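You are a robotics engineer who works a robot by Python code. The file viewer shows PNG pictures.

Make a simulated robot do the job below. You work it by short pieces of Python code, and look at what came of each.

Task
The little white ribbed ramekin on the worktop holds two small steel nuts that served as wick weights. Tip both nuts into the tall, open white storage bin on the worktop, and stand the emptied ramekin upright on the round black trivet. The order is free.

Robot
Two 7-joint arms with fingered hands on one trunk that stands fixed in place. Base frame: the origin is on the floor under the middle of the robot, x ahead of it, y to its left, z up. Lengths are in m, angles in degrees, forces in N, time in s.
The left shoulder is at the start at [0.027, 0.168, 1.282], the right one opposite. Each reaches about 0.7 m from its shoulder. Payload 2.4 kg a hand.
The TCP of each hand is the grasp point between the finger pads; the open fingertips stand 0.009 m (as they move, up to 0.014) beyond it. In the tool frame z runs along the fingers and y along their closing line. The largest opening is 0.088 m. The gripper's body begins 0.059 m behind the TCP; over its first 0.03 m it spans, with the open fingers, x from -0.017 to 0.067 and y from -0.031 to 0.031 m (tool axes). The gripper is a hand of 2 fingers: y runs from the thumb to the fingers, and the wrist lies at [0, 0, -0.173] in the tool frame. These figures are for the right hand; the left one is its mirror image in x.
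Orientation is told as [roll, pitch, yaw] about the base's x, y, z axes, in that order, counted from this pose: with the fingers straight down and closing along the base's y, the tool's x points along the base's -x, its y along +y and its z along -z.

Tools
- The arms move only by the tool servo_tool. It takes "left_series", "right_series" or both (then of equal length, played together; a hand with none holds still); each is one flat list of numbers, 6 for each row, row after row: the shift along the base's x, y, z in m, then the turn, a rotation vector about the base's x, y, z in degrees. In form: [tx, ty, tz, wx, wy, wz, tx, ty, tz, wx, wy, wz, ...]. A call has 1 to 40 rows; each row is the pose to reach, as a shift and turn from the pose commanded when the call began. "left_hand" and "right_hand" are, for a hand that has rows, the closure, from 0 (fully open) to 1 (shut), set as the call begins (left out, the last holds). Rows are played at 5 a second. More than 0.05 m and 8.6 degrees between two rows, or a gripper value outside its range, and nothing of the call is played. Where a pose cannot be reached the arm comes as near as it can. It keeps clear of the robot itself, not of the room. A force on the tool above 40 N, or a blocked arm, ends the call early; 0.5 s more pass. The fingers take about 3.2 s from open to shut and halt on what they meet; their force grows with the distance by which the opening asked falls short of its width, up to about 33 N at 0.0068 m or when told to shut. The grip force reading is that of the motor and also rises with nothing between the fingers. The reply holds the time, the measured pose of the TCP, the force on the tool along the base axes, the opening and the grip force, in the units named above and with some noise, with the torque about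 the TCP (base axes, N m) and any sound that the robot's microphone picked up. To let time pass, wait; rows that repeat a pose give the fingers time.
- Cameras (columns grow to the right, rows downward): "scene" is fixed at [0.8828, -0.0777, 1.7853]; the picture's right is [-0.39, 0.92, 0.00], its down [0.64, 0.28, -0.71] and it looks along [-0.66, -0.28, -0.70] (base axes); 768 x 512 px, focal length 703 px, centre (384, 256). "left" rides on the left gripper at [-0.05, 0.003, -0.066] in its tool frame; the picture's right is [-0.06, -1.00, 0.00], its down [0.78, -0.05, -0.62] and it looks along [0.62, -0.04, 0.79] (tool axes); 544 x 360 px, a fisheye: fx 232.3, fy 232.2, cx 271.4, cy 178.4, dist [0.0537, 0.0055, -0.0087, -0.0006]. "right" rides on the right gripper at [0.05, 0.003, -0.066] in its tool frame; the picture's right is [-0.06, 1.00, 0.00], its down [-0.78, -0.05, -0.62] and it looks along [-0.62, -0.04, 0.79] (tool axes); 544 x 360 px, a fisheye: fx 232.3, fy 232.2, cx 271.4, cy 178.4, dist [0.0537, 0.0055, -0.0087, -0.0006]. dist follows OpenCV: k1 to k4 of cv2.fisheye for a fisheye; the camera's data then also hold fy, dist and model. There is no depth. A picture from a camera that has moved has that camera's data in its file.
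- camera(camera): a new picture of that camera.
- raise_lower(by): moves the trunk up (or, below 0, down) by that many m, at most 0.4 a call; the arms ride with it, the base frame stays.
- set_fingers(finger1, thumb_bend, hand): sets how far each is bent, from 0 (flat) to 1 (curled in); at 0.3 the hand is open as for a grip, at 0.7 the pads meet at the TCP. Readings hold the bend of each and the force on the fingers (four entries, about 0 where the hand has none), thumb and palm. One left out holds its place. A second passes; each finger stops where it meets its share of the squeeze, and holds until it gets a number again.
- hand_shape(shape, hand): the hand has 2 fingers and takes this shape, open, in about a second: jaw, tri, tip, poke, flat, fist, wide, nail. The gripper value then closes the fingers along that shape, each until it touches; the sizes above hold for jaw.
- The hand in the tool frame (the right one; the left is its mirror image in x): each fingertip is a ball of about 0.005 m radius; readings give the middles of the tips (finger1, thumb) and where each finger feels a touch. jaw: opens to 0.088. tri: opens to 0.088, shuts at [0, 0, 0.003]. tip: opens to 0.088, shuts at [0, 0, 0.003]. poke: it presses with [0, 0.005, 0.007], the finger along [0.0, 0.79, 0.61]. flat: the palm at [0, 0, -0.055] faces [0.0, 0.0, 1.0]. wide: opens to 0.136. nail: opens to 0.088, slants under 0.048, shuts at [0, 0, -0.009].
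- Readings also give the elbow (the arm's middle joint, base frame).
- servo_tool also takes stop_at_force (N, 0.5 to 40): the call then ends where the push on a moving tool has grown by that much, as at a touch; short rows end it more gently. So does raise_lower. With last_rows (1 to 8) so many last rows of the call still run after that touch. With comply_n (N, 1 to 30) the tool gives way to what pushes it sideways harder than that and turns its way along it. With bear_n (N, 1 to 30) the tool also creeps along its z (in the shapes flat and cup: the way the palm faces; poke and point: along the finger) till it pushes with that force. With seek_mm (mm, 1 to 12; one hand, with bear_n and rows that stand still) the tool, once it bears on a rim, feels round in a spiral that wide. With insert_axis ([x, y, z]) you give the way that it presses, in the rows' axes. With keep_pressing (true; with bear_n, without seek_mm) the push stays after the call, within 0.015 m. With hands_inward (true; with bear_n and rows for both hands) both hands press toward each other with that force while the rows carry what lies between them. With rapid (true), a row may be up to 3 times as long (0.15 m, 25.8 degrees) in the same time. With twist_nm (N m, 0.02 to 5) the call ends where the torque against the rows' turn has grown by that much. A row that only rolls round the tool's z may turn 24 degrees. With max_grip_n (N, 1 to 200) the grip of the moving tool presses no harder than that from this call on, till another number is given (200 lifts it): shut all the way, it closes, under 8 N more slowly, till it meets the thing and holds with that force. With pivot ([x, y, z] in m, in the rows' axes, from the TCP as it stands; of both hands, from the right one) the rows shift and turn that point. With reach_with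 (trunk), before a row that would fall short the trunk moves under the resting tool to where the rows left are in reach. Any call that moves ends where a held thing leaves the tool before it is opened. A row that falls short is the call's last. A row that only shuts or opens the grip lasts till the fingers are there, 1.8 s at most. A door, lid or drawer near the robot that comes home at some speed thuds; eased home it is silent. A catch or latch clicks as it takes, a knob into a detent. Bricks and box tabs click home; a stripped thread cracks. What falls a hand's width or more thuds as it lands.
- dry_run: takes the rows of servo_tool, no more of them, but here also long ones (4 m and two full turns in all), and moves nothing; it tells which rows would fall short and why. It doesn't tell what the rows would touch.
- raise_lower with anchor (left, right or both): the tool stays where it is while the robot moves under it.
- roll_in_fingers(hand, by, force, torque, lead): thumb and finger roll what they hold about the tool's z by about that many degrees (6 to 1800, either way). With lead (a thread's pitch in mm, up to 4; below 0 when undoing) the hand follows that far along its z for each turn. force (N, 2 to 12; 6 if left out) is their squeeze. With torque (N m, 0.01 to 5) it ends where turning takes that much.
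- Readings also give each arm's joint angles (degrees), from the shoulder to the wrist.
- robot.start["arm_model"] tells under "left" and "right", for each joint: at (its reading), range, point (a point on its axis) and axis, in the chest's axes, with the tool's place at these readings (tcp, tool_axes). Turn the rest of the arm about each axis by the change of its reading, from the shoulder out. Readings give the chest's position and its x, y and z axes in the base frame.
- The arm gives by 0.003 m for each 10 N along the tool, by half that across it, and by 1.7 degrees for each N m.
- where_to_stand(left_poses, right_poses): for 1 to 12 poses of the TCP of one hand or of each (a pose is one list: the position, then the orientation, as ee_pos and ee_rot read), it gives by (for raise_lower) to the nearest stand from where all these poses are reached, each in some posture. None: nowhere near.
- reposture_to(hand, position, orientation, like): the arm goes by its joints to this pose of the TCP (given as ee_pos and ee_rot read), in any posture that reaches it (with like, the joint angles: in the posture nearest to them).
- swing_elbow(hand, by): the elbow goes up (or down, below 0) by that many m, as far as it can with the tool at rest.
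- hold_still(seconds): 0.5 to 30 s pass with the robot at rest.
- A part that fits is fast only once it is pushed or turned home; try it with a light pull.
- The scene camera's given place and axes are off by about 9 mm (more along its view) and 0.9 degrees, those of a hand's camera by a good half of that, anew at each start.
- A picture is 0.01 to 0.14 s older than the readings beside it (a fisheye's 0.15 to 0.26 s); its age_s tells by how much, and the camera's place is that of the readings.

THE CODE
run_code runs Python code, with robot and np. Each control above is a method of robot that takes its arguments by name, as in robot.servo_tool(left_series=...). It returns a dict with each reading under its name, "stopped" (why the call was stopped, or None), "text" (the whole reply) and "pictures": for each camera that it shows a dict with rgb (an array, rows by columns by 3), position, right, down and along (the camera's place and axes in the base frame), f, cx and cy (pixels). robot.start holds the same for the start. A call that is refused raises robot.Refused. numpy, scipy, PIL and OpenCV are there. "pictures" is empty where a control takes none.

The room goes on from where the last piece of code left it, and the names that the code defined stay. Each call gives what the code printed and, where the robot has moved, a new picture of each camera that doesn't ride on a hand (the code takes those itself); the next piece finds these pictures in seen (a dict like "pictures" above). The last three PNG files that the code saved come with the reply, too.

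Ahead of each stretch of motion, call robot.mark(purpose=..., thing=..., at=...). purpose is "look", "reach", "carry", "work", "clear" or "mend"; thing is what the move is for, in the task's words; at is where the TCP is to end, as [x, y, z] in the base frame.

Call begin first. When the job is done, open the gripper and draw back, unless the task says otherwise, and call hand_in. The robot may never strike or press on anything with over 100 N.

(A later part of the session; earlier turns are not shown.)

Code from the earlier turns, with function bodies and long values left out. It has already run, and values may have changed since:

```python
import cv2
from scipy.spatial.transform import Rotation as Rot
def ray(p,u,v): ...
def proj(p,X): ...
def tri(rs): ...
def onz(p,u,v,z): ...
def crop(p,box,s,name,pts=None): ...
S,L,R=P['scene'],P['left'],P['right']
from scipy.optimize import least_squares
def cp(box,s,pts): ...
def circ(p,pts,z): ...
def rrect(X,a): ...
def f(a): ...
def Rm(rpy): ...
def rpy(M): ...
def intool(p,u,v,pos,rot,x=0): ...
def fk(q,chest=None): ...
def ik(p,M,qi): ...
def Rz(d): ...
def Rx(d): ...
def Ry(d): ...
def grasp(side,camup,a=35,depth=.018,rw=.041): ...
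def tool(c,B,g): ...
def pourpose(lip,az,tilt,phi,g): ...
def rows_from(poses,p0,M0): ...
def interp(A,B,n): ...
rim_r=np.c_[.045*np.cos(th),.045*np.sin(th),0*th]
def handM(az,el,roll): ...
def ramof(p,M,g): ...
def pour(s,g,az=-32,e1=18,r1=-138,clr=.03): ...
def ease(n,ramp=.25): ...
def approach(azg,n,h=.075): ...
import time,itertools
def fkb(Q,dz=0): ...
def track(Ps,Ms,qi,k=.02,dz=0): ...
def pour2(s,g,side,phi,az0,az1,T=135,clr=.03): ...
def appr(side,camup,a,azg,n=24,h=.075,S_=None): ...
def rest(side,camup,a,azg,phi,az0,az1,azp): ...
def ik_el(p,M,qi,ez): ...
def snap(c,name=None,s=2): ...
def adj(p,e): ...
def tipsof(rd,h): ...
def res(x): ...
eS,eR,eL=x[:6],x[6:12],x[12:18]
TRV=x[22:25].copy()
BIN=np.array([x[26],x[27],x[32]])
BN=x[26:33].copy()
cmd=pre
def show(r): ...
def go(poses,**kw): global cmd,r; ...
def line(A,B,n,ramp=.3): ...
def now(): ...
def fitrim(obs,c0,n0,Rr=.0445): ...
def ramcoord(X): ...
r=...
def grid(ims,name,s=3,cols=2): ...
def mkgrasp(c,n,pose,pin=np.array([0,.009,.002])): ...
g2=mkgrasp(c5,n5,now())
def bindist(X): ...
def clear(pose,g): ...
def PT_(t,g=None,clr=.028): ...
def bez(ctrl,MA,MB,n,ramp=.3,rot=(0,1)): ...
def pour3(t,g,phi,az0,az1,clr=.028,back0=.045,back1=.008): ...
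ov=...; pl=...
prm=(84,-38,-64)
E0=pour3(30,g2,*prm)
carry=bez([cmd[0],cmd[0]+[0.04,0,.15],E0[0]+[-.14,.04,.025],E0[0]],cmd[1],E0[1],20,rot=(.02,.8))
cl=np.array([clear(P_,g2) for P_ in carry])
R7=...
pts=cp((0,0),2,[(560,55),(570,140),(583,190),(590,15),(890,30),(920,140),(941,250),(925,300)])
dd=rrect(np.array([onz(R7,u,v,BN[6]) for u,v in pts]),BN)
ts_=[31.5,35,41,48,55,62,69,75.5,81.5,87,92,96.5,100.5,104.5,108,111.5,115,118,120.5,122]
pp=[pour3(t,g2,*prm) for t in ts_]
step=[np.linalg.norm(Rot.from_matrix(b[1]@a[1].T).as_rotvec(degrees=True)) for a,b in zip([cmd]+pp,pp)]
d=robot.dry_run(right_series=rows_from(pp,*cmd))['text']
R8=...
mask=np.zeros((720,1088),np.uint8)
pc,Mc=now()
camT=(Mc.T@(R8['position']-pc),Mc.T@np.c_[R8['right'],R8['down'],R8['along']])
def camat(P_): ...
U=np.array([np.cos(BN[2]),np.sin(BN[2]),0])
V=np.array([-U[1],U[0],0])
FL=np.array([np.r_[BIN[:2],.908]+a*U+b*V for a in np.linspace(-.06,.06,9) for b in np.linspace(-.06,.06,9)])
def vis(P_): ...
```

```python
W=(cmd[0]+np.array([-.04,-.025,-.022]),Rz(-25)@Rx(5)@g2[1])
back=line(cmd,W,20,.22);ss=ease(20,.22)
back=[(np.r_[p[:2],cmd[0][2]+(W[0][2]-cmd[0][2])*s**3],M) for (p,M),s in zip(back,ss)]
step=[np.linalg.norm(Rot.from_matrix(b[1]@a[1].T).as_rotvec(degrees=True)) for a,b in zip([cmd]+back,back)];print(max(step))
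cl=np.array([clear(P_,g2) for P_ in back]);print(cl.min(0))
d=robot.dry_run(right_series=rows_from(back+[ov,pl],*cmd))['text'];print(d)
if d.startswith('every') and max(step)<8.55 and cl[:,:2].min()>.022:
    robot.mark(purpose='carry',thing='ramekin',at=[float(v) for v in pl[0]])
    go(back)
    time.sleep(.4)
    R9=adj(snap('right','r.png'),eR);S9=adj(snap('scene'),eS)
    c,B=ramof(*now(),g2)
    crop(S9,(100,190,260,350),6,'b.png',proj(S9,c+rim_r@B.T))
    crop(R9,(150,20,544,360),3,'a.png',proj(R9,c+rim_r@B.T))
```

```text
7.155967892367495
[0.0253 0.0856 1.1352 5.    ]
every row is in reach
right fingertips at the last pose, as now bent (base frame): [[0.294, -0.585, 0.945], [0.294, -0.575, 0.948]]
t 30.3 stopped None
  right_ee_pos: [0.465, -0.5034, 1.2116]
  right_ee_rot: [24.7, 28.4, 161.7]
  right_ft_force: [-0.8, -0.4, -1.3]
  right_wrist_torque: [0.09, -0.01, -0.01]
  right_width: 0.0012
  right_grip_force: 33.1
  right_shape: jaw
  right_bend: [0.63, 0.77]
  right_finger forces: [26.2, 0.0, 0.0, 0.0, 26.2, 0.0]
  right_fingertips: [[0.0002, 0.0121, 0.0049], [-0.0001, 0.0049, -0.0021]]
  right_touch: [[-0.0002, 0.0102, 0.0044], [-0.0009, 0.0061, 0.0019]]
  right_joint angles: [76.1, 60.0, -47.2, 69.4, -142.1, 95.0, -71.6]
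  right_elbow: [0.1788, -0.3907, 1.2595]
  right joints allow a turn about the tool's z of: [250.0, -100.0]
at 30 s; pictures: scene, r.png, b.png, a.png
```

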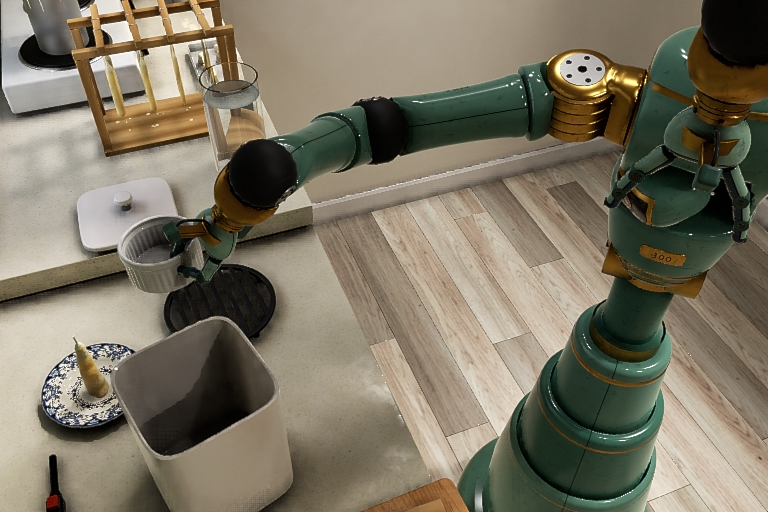

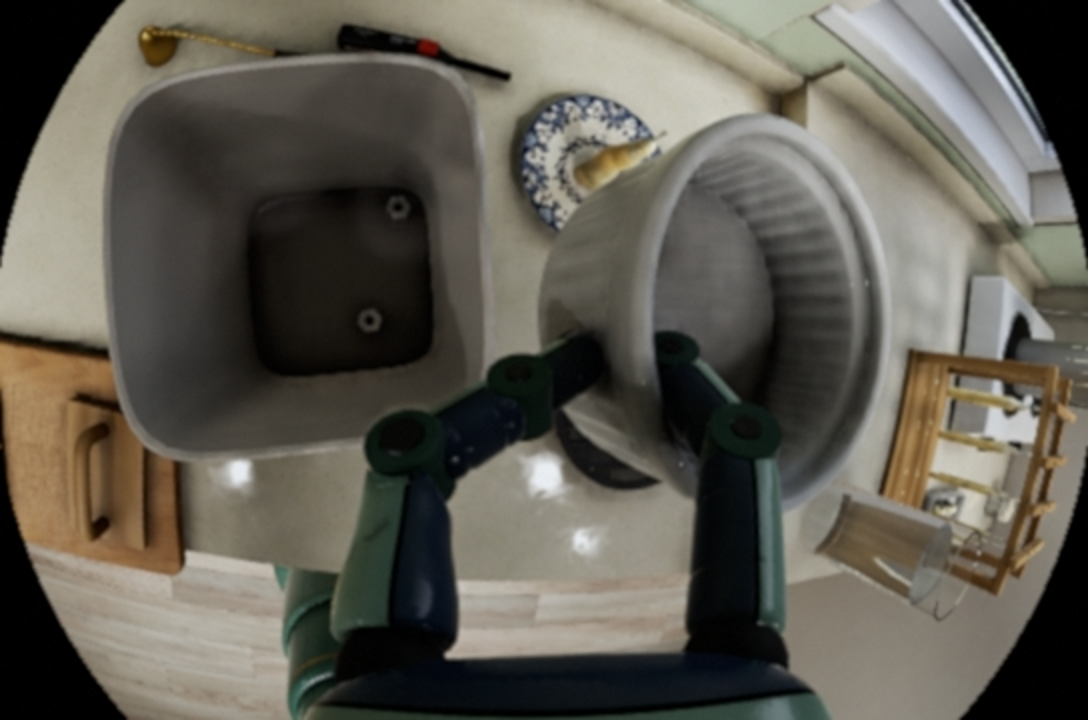

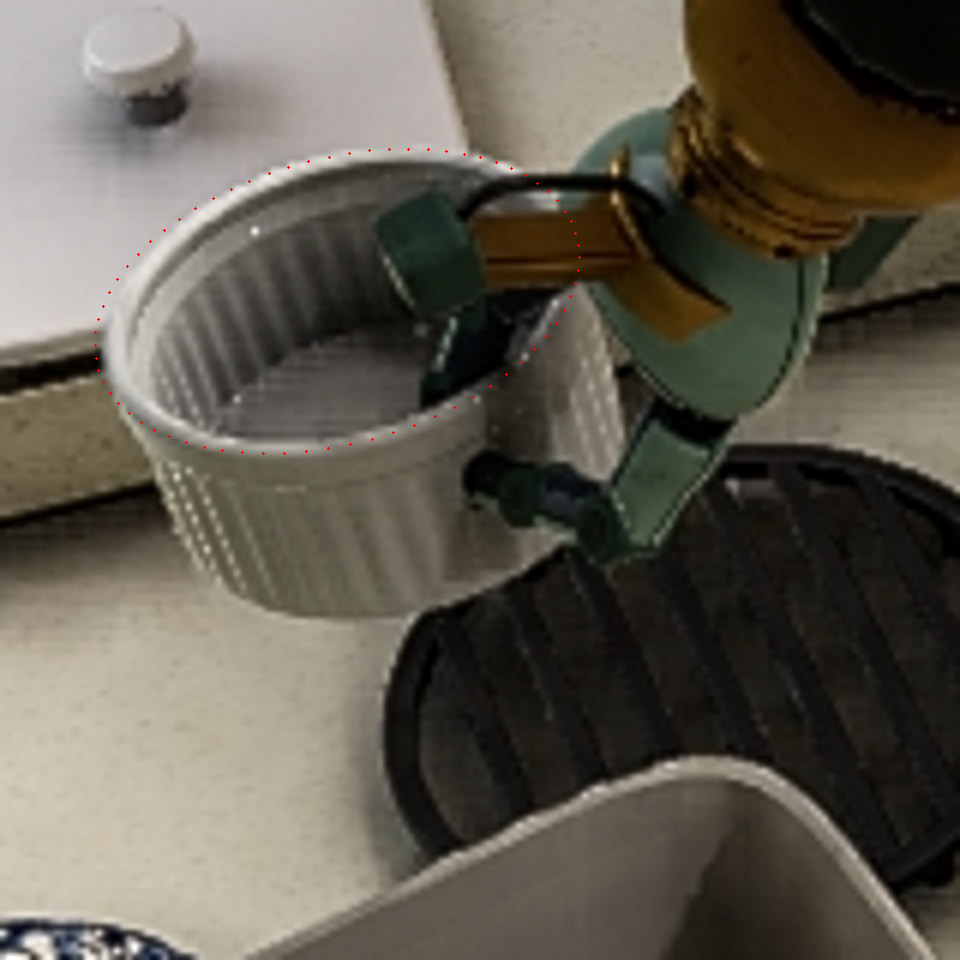

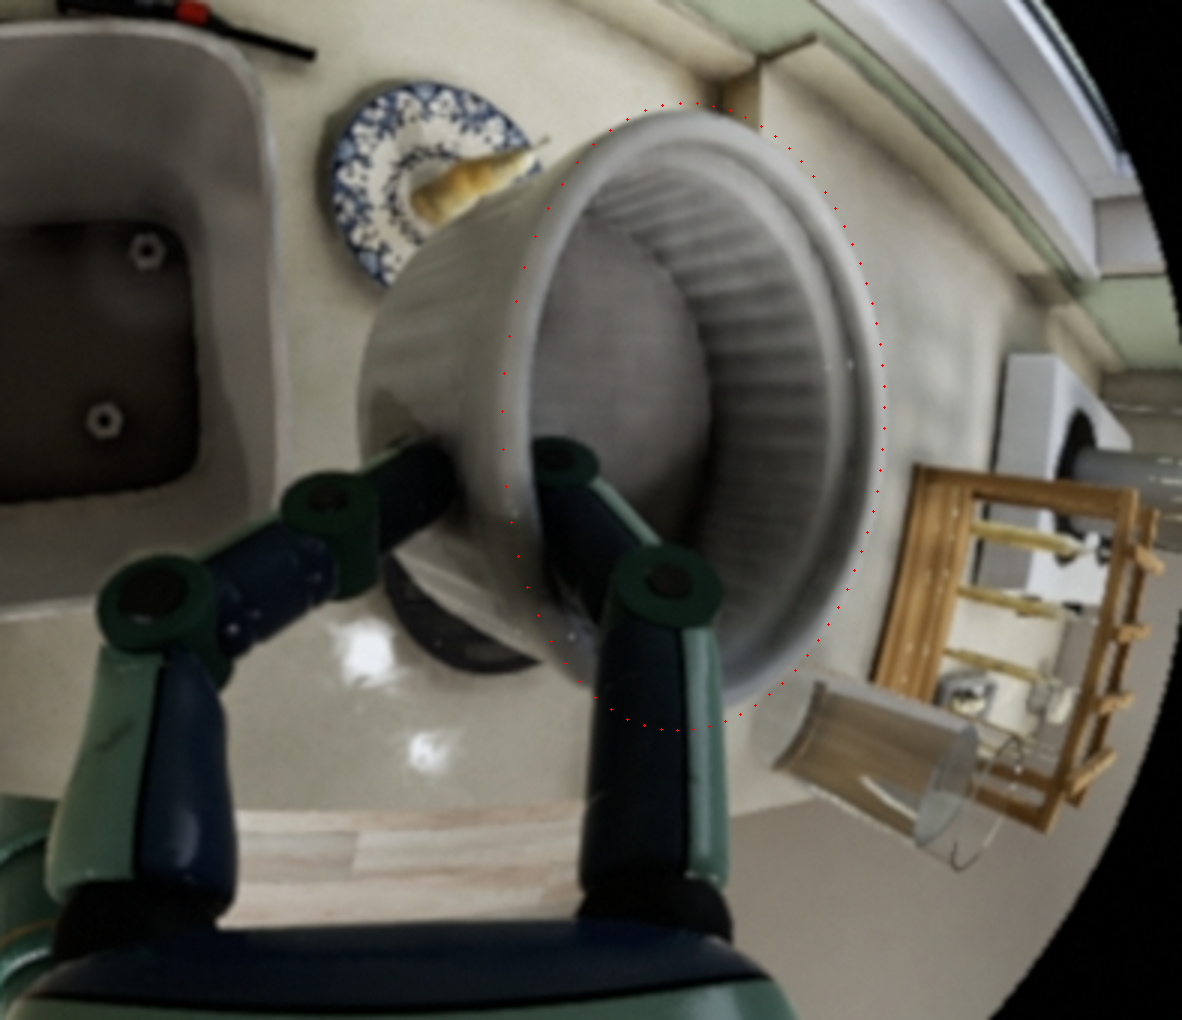

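```python
rimR=cp((150,20),3,[(697,110),(790,150),(855,270),(884,410),(865,550),(803,658),(737,703),(627,127)])
rimS=cp((100,190),6,[(102,355),(135,272),(230,192),(380,150),(480,158),(115,400),(200,452),(300,457),(420,428),(520,368)])
baseR=cp((150,20),3,[(358,410),(368,330),(400,268),(368,470)])
baseS=cp((100,190),6,[(245,600),(340,618),(420,610),(500,582)])
def ff(a):
    c=a[:3];n=np.r_[a[3:5],1];n/=np.linalg.norm(n);o=[(a[5]-.042)/.002,(a[6]-.039)/.001,(a[7]-.0445)/.0005]
    for p,pts,cc,rad in ((R9,rimR,c,a[7]),(S9,rimS,c+a[8:11],a[7]),(R9,baseR,c-n*a[5],a[6]),(S9,baseS,c-n*a[5]+a[8:11],a[6])):
        e1=np.cross(n,[1,0,0]);e1/=np.linalg.norm(e1);e2=np.cross(n,e1);tt=np.linspace(0,2*np.pi,2000)
        X=cc+rad*(np.cos(tt)[:,None]*e1+np.sin(tt)[:,None]*e2)
        for u,v in pts:
            O,d=ray(p,u,v);Y=O+d*((cc-O)@n)/(d@n)
            o.append(np.linalg.norm(np.cross(X-O,d),axis=1).min()*np.sign(np.linalg.norm(Y-cc)-rad)/.0007)
    return np.r_[o,a[8:11]/.0015]
s=least_squares(ff,np.r_[c,B[:2,2],.042,.039,.0445,0,0,0],x_scale=[.01]*3+[.2]*2+[.01]*6,diff_step=None)
n9=np.r_[s.x[3:5],1];n9/=np.linalg.norm(n9);c9=s.x[:3];H9=s.x[5]
print(s.x,np.sqrt(np.mean(s.fun**2)),'pred',c,B[:,2],'diff deg',np.degrees(np.arccos(n9@B[:,2])))
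g3=mkgrasp(c9,n9,now());print(g3)
pl=tool(TRV+[0,0,H9],Rz(-15),g3);hov=(pl[0]+[0,0,.018],pl[1])
down=bez([cmd[0],cmd[0]+[-.11,-.06,-.01],hov[0]+[0,0,.15],hov[0]],cmd[1],hov[1],17,.35,rot=(0,.8))
cl=np.array([clear(P_,g3) for P_ in down]);print(cl.min(0),pl[0])
print(robot.dry_run(right_series=rows_from(down+[(pl[0]-[0,0,.01],pl[1])],*cmd))['text'])
Qx,Ex=track(np.array([[p for p,M in down]]),np.array([[M for p,M in down]]),np.array(r['right_joint angles']),k=0);print(Qx[0,-1].round(),np.array(fk(Qx[0,-1])[2])[[3,5]])
```

```text
[ 0.4438 -0.5508  1.2273 -0.0116 -0.071   0.045   0.0411  0.0442 -0.0002
  0.0007 -0.    ] 0.769323962248787 pred [ 0.443  -0.5508  1.2278] [-0.0363 -0.0781  0.9963] diff deg 1.477464495508621
(array([-0.    ,  0.0507, -0.0193]), array([[ 0.8655, -0.1071,  0.4894],
       [ 0.1282, -0.897 , -0.423 ],
       [ 0.4843,  0.4288, -0.7626]]))
[0.0702 0.0882 0.9375 0.    ] [ 0.2963 -0.5722  0.9453]
every row is in reach
right fingertips at the last pose, as now bent (base frame): [[0.294, -0.585, 0.937], [0.294, -0.575, 0.939]]
[  35.   89.  -75.   86. -146.   36.  -34.] [[ 0.049  -0.4367  1.2601]
 [ 0.2334 -0.4794  1.0952]]
at 30 s; pictures: scene
```

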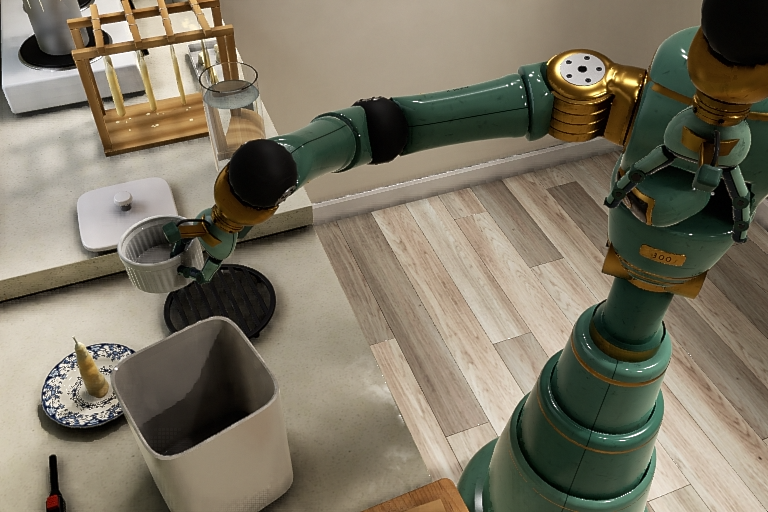

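```python
robot.mark(purpose='carry',thing='ramekin',at=[float(v) for v in pl[0]])
go(down)
if not r['stopped'] and np.linalg.norm(now()[0]-hov[0])<.005:
    go(interp(cmd,(pl[0]-[0,0,.008],pl[1]),12),stop_at_force=2.5)
time.sleep(.3)
R10=adj(snap('right'),eR);S10=adj(snap('scene'),eS)
c,B=ramof(*now(),g3);print(c,B[:,2])
crop(S10,(150,220,310,360),6,'b.png',proj(S10,c+rim_r@B.T))
crop(R10,(100,0,544,360),3,'a.png',proj(R10,np.vstack([c+rim_r@B.T,TRV+rim_r*.088/.045])))
```

```text
t 34.7 stopped None
  right_ee_pos: [0.2958, -0.5712, 0.9636]
  right_ee_rot: [28.9, 28.9, 173.2]
  right_ft_force: [-1.6, 0.7, -2.1]
  right_wrist_torque: [0.08, -0.03, -0.04]
  right_width: 0.0012
  right_grip_force: 32.7
  right_shape: jaw
  right_bend: [0.63, 0.77]
  right_finger forces: [26.3, 0.0, 0.1, 0.0, 26.4, 0.1]
  right_fingertips: [[0.0002, 0.0121, 0.0049], [-0.0001, 0.0049, -0.0021]]
  right_touch: [[0.0002, 0.0104, 0.0038], [-0.0011, 0.0066, 0.0022]]
  right_joint angles: [34.7, 90.4, -75.2, 87.7, -146.8, 36.2, -33.2]
  right_elbow: [0.0483, -0.4378, 1.2672]
  right joints allow a turn about the tool's z of: [200.0, -140.0]
t 37.4 stopped stopped in row 11 (right hand): the force on the tool changed by as much as was asked; the commanded pose now lies on the row's line, as far along as the tool got
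  right_ee_pos: [0.2962, -0.5708, 0.9423]
  right_ee_rot: [29.1, 28.9, 173.3]
  right_ft_force: [0.0, -0.2, -0.8]
  right_wrist_torque: [0.08, -0.01, 0.02]
  right_width: 0.0018
  right_grip_force: 32.8
  right_shape: jaw
  right_bend: [0.63, 0.78]
  right_finger forces: [26.0, 0.0, 0.0, 0.0, 25.6, 0.0]
  right_fingertips: [[0.0002, 0.0121, 0.0049], [-0.0001, 0.0049, -0.0021]]
  right_touch: [[-0.0004, 0.0103, 0.0038], [-0.0016, 0.0061, 0.0022]]
  right_joint angles: [33.2, 87.3, -75.9, 84.4, -149.9, 34.9, -30.2]
  right_elbow: [0.053, -0.4371, 1.2494]
  right joints allow a turn about the tool's z of: [200.0, -140.0]
  stopped in row 11 (right hand): the force on the tool changed by as much as was asked; the commanded pose now lies on the row's line, as far along as the tool got
[ 0.2831 -0.6199  0.9614] [ 0.0007 -0.0039  1.    ]
at 37 s; pictures: scene, b.png, a.png
```

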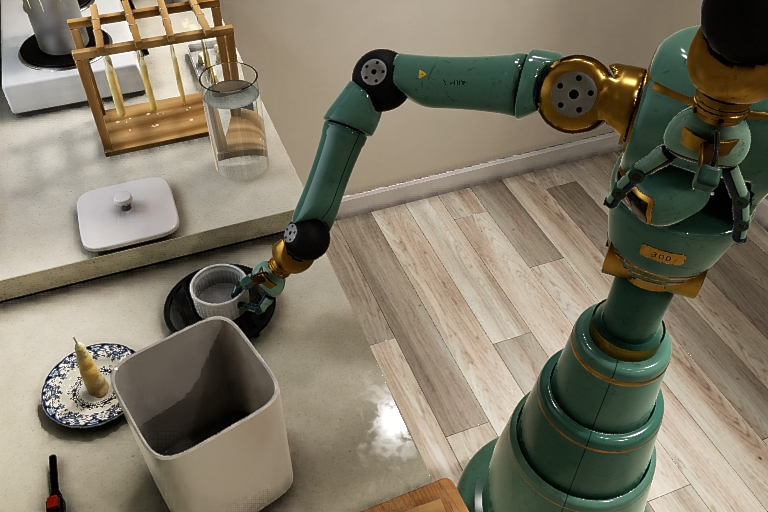

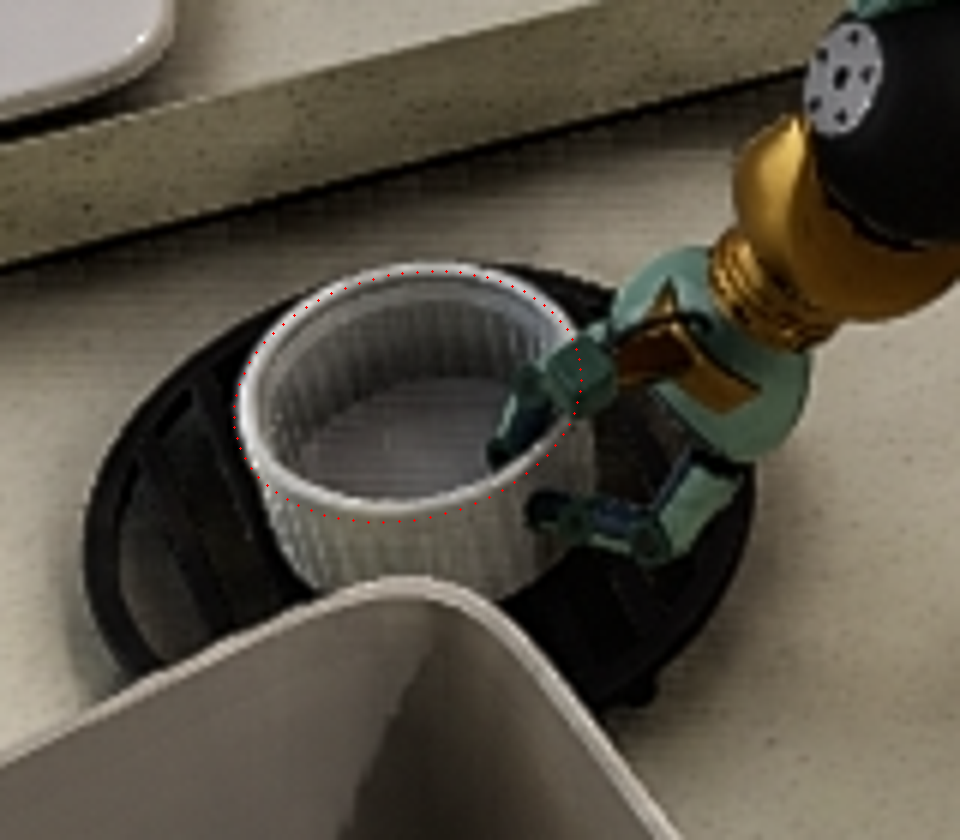

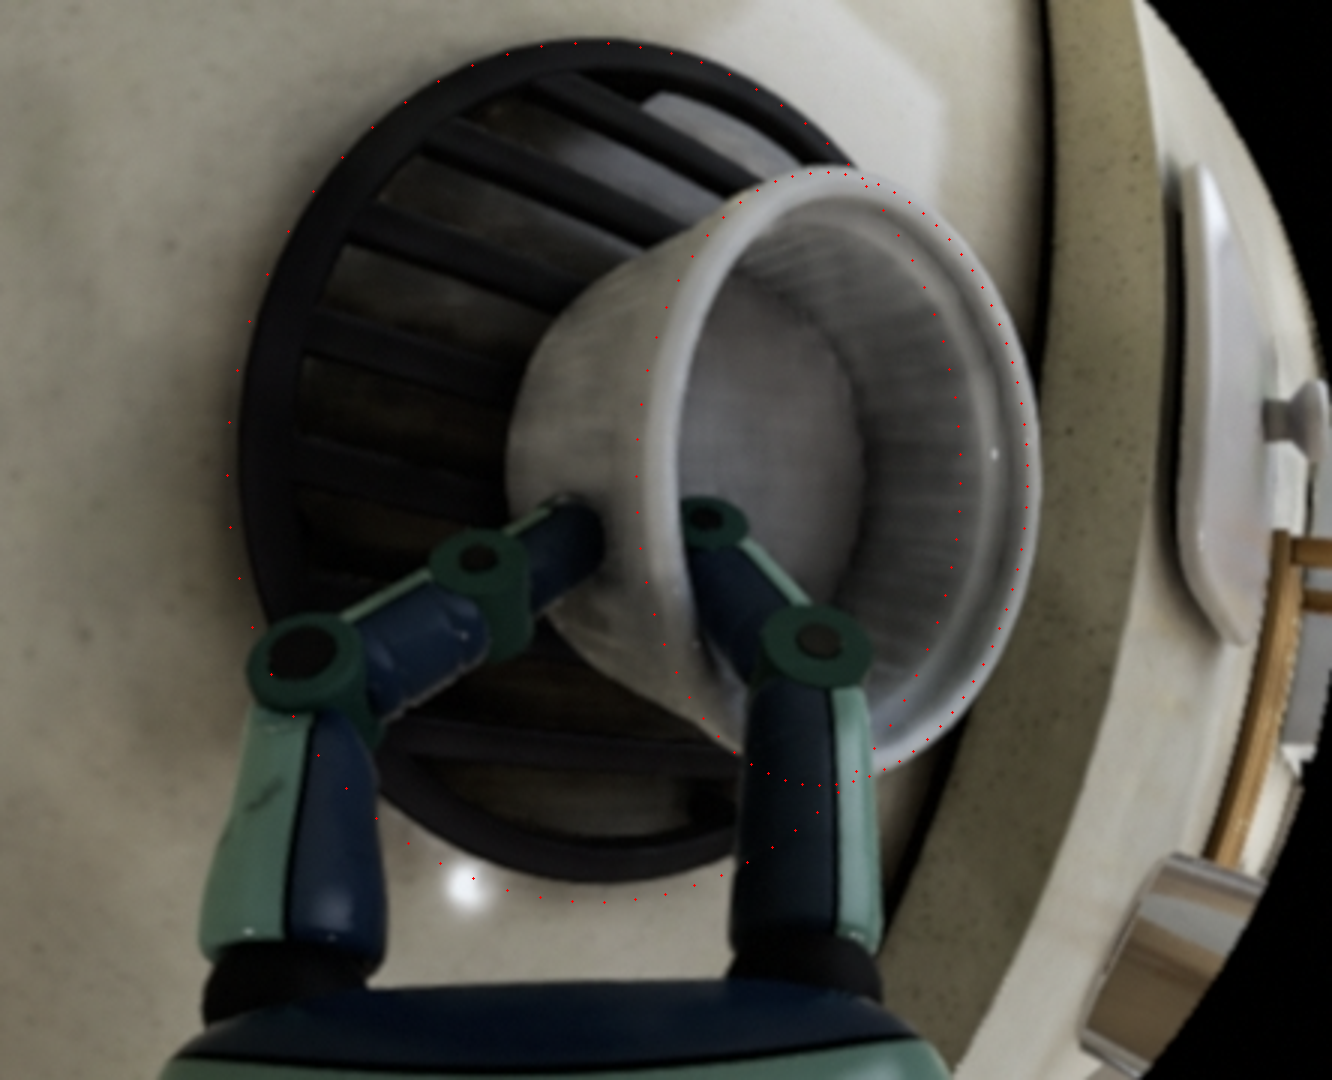

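```python
r=robot.hold_still(seconds=.8);show(r)
```

```text
t 38.2 stopped None
  right_ee_pos: [0.2961, -0.5721, 0.9437]
  right_ee_rot: [29.1, 28.9, 173.3]
  right_ft_force: [1.3, -0.2, -0.7]
  right_mean force: [0.21, -0.05, -0.54]
  right_wrist_torque: [0.01, 0.0, 0.04]
  right_width: 0.0018
  right_grip_force: 33.6
  right_shape: jaw
  right_bend: [0.63, 0.78]
  right_finger forces: [25.9, 0.0, 0.0, 0.1, 26.1, 0.0]
  right_fingertips: [[0.0002, 0.0121, 0.0049], [-0.0001, 0.0049, -0.0021]]
  right_touch: [[0.0002, 0.0094, 0.0036], [-0.001, 0.0061, 0.0016]]
  right_joint angles: [33.2, 87.2, -75.9, 84.1, -149.9, 34.7, -30.3]
  right_elbow: [0.0533, -0.4374, 1.2513]
at 38 s; pictures: scene
```

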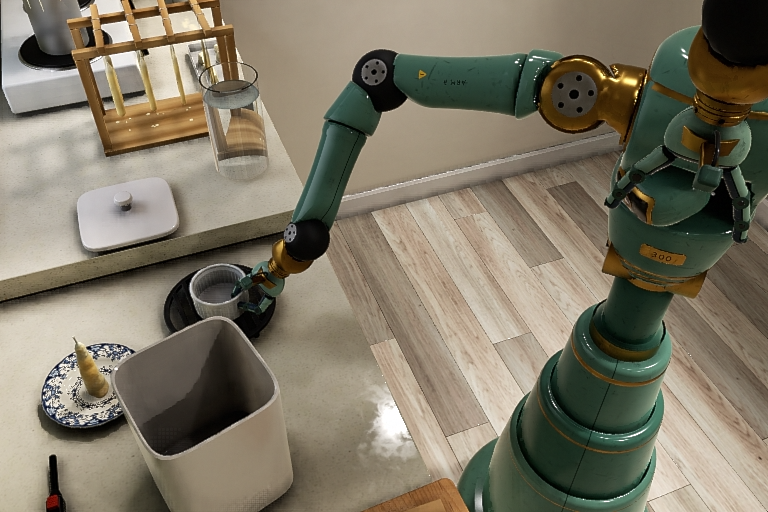

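```python
cmd=now()
END=cmd[0]+np.array([-.035,.045,.15])
robot.mark(purpose='clear',thing='ramekin',at=[float(v) for v in END])
r=robot.set_fingers(finger1=.54,thumb_bend=.62,hand='right');show(r)
time.sleep(.3)
R11=adj(snap('right'),eR);S11=adj(snap('scene'),eS)
crop(S11,(150,220,310,360),6,'b.png',proj(S11,c+rim_r@B.T))
crop(R11,(100,0,544,360),3,'a.png',proj(R11,c+rim_r@B.T))
```

```text
t 39.4 stopped None
  right_ee_pos: [0.2962, -0.5721, 0.9441]
  right_ee_rot: [29.0, 29.0, 173.3]
  right_ft_force: [0.5, 0.2, -1.0]
  right_mean force: [-0.22, -0.26, 0.34]
  right_wrist_torque: [-0.01, 0.02, -0.04]
  right_width: 0.0274
  right_grip_force: 0.7
  right_shape: fingers
  right_bend: [0.51, 0.61]
  right_finger forces: [0.0, 0.0, 0.0, 0.0, 0.5, 0.1]
  right_fingertips: [[0.0001, 0.0258, 0.0038], [0.0, -0.0178, 0.0038]]
  right_touch: [-, [-0.0015, -0.0118, 0.0037]]
  right_joint angles: [33.2, 87.2, -75.9, 84.1, -149.9, 34.8, -30.3]
  right_elbow: [0.0533, -0.4374, 1.2513]
at 40 s; pictures: scene, b.png, a.png
```

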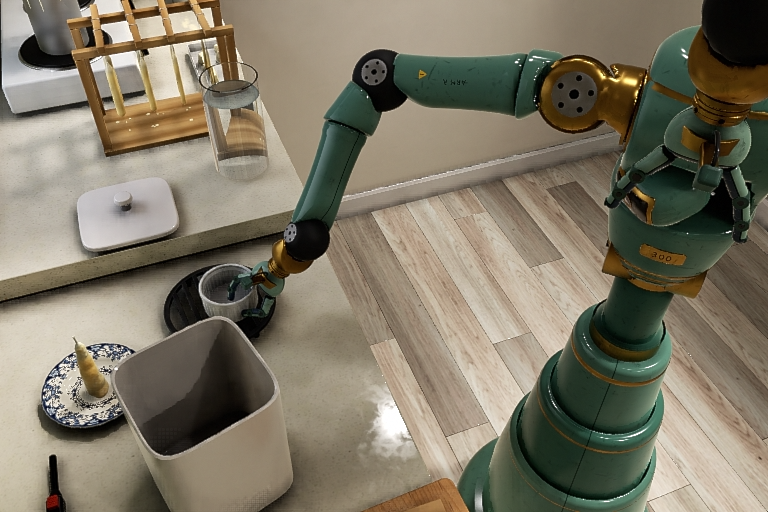

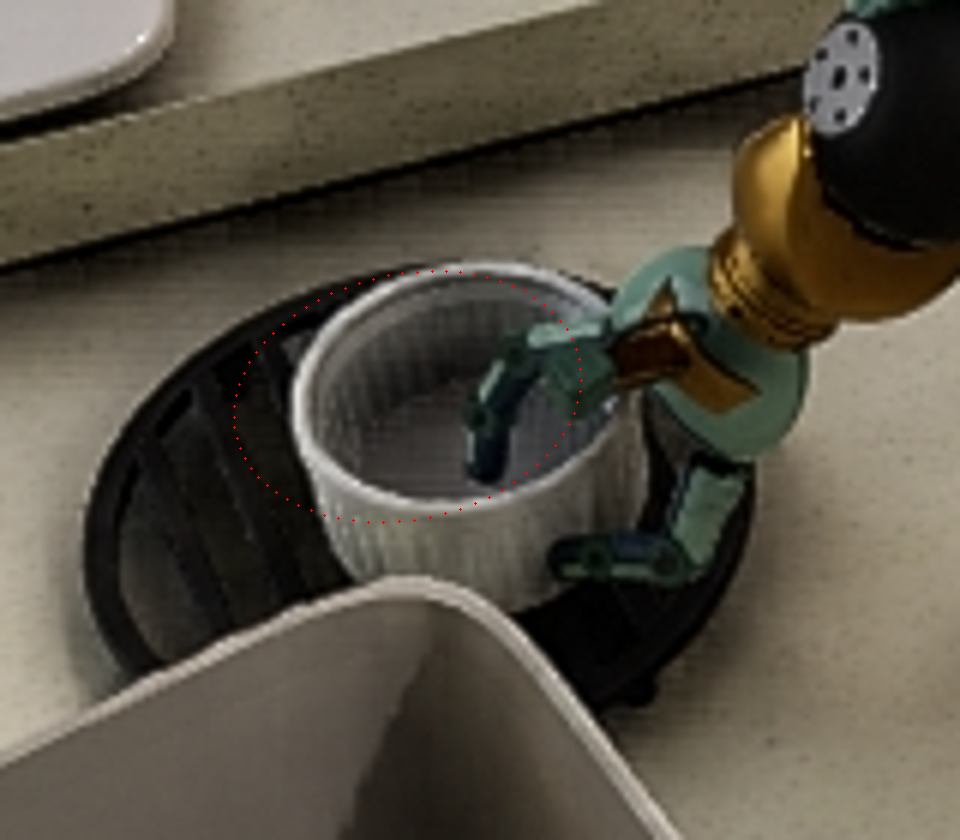

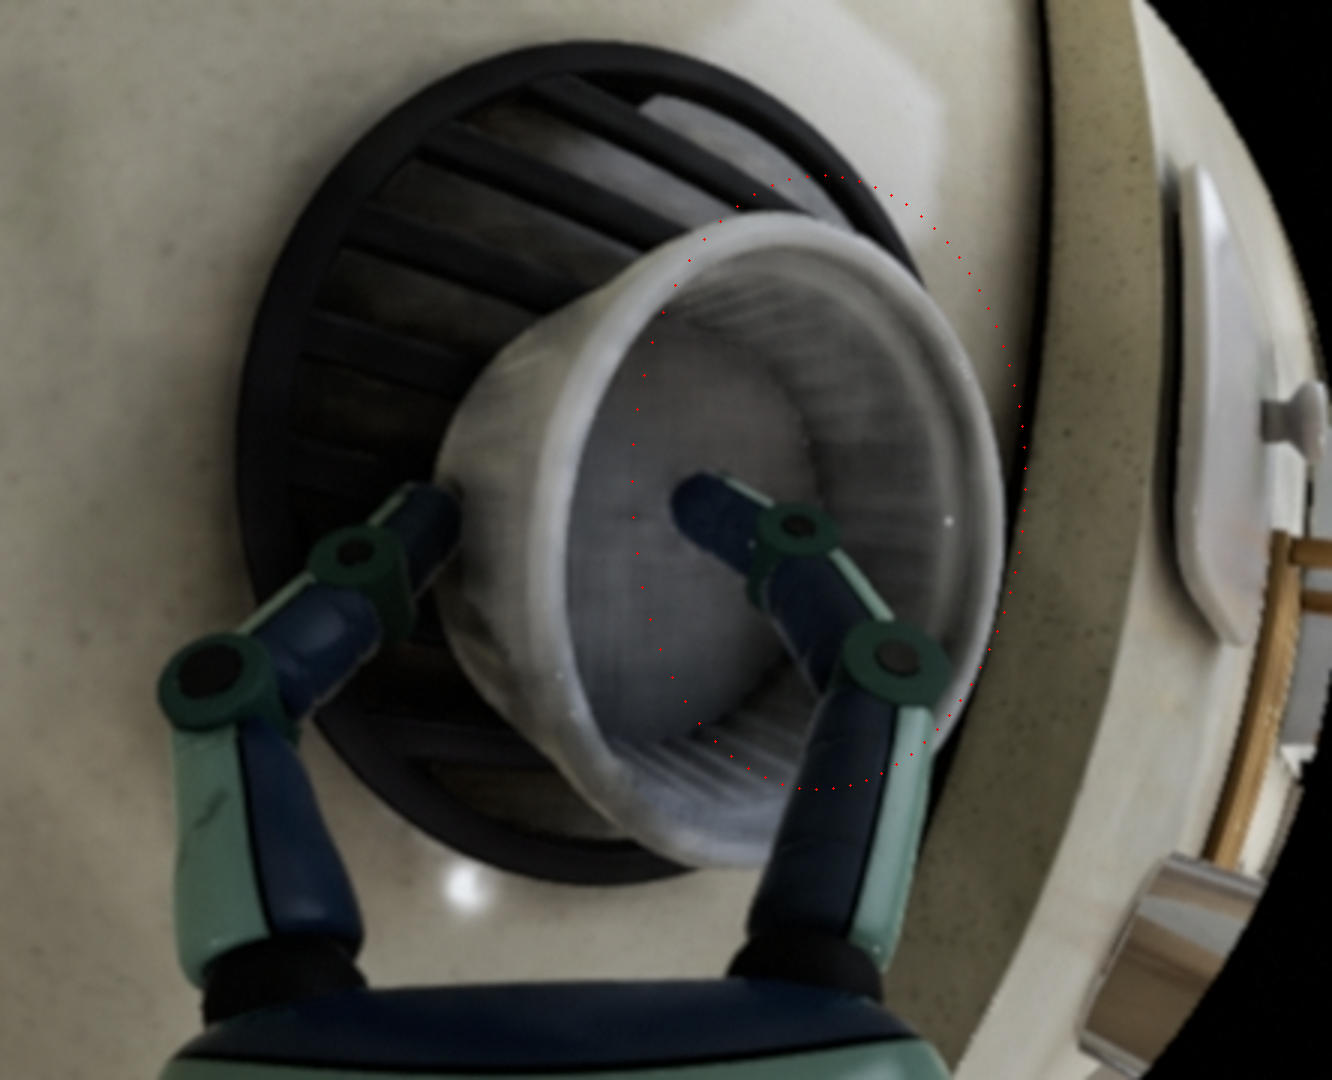

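```python
oR=cp((100,0),3,[(770,211),(890,255),(970,370),(1005,530),(985,660),(940,760),(740,867),(680,238)])
oS=cp((150,220),6,[(292,415),(320,335),(400,277),(480,262),(570,278),(320,475),(430,514),(520,497),(590,455)])
c11,n11,e=fitrim([(R11,oR,1),(S11,oS,1)],c,np.array([0,0,1.]));print(c11,n11,e,'off centre',np.hypot(*(c11-TRV)[:2]))
p,M=now();tp=p+np.array(r['right_fingertips'])@M.T
print(tp,np.hypot(*(tp-c11)[:,:2].T))
out=tp[1]-c11;out[2]=0;out/=np.linalg.norm(out);print(out)
J=[]
for q in [(797,525),(897,656),(354,551),(210,670)]:
    X=intool(R11,*cp((100,0),3,[q])[0],r['right_ee_pos'],r['right_ee_rot'],.0075);X[0]=0;J.append(p+M@X)
allp=np.vstack([tp,J])
for k in (0,.012):
    d=allp+out*k-c11;print(k,np.hypot(d[:,0],d[:,1]),d[:,2])
```

```text
[ 0.2784 -0.6068  0.9643] [ 0.019  -0.0411  0.999 ] 0.0030880789361664163 off centre 0.015205209767347695
[[ 0.289  -0.5958  0.9522]
 [ 0.3036 -0.5591  0.9336]] [0.0152 0.0539]
[0.4666 0.8845 0.    ]
0 [0.0152 0.0539 0.0134 0.0211 0.0603 0.0783] [-0.0122 -0.0307 -0.0009  0.0168 -0.0221 -0.0135]
0.012 [0.027  0.0659 0.0253 0.0312 0.0722 0.09  ] [-0.0122 -0.0307 -0.0009  0.0168 -0.0221 -0.0135]
at 40 s; pictures: none, as the robot has not moved
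```

```python
cmd=now();p0=cmd[0].copy()
robot.mark(purpose='clear',thing='ramekin',at=[float(v) for v in END])
go([(p0+out*a+[0,0,b],cmd[1]) for a,b in [(.003,.0005),(.008,.003),(.011,.010),(.012,.022),(.012,.037),(.013,.052),(.014,.064)]])
if not r['stopped']:
    go(line(cmd,(END,cmd[1]),11,.2),right_hand=0.)
time.sleep(.4)
R12=adj(snap('right','r.png'),eR);S12=adj(snap('scene'),eS)
crop(S12,(150,220,310,360),6,'b.png')
ga,gb=[cv2.cvtColor(q['rgb'],cv2.COLOR_RGB2GRAY) for q in (S,S12)]
grid([np.dstack([ga,gb,gb])[:,:480]],'d.png',2,1)
```

```text
t 41.7 stopped None
  right_ee_pos: [0.301, -0.5591, 1.0074]
  right_ee_rot: [29.0, 29.0, 173.3]
  right_ft_force: [0.6, 0.9, 0.6]
  right_wrist_torque: [0.0, -0.04, -0.03]
  right_width: 0.0227
  right_grip_force: 0.0
  right_shape: fingers
  right_bend: [0.54, 0.63]
  right_finger forces: [0.0, 0.0, 0.0, 0.0, 0.0, 0.1]
  right_fingertips: [[-0.0003, 0.0224, 0.0036], [0.0011, -0.0152, 0.0038]]
  right_joint angles: [36.8, 95.8, -71.0, 96.0, -141.5, 42.5, -38.1]
  right_elbow: [0.0304, -0.4394, 1.2884]
  right joints allow a turn about the tool's z of: [210.0, -130.0]
t 44.3 stopped None
  right_ee_pos: [0.2611, -0.5276, 1.0943]
  right_ee_rot: [29.1, 29.0, 173.3]
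  right_ft_force: [1.1, -1.1, 0.1]
  right_wrist_torque: [0.0, -0.02, -0.02]
  right_width: 0.0882
  right_grip_force: 0.0
  right_shape: jaw
  right_bend: [0.3, 0.3]
  right_finger forces: [0.0, 0.0, 0.0, 0.1, 0.1, 0.0]
  right_fingertips: [[0.0002, 0.0491, 0.0023], [-0.0001, -0.0492, 0.0025]]
  right_joint angles: [38.8, 114.4, -67.1, 117.0, -133.4, 47.6, -38.8]
  right_elbow: [-0.0174, -0.4261, 1.3586]
  right joints allow a turn about the tool's z of: [230.0, -190.0]
at 44 s; pictures: scene, r.png, b.png, d.png
```

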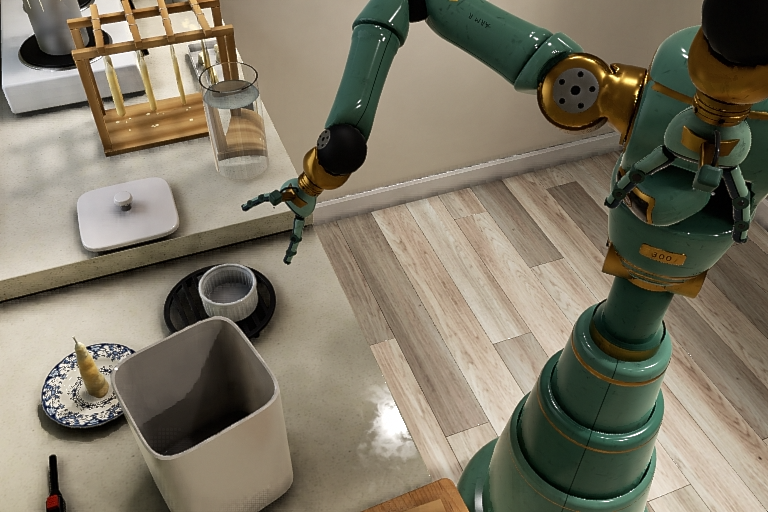

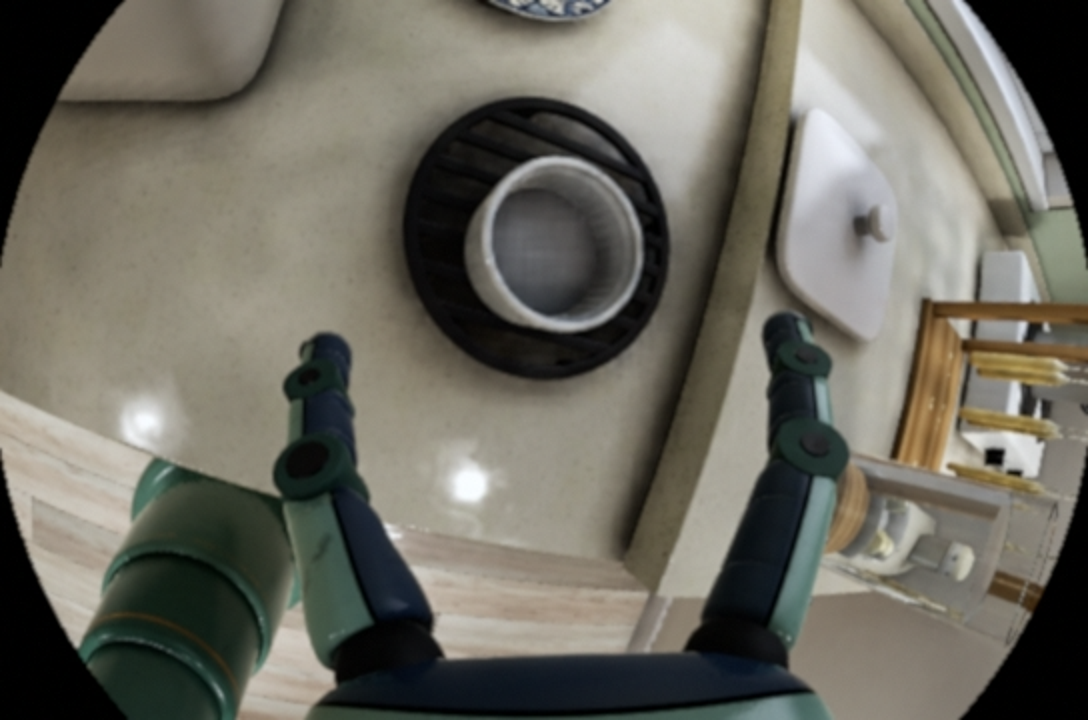

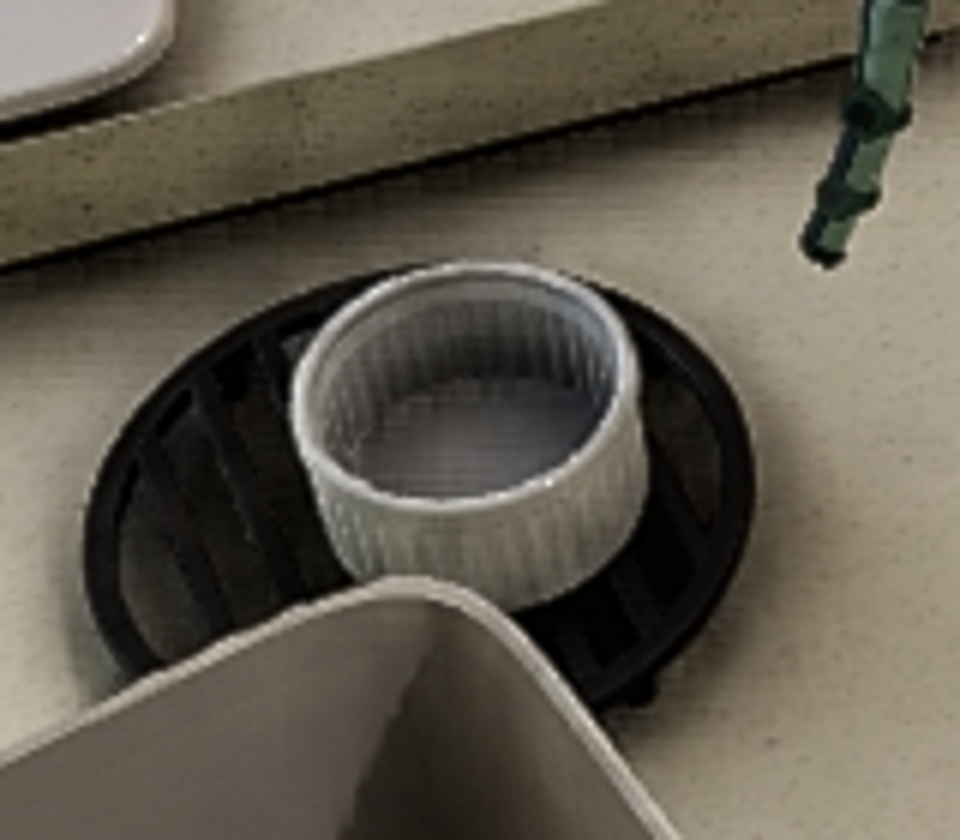

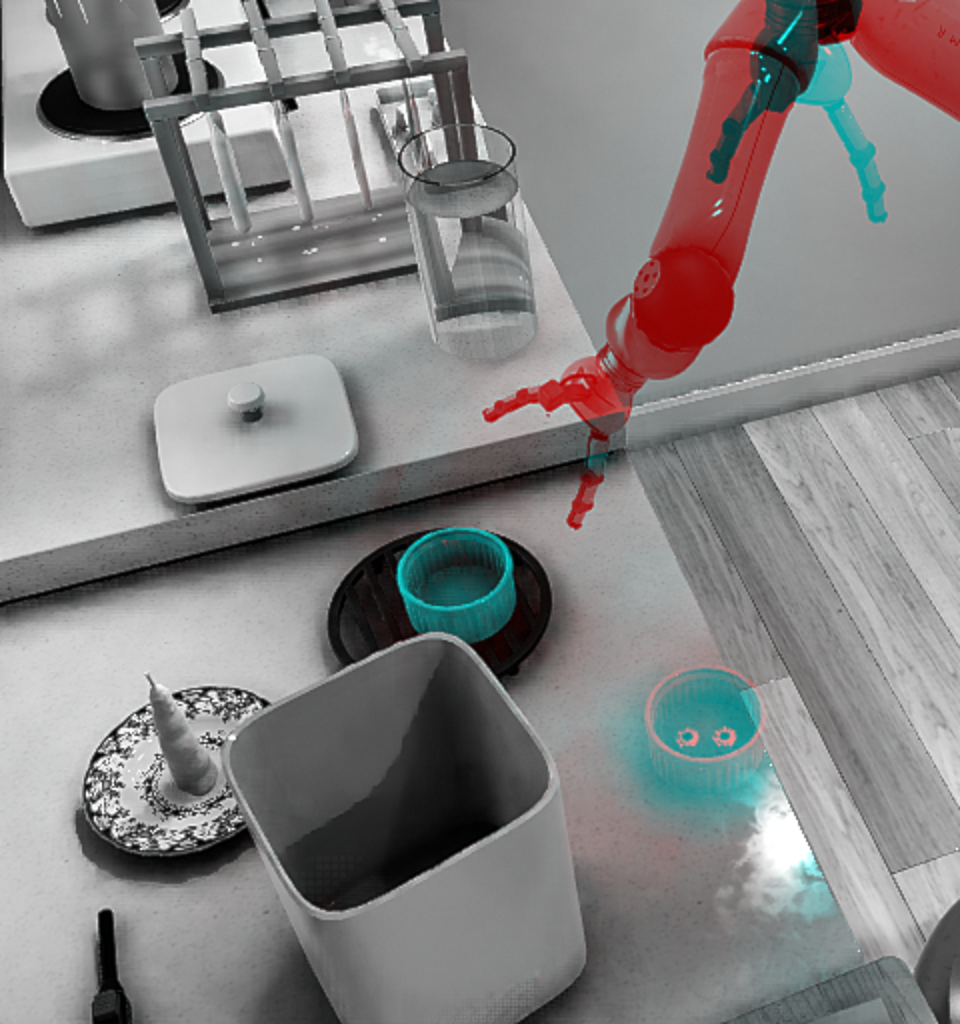

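Request:
hand_in()

```text
Handed in.
```

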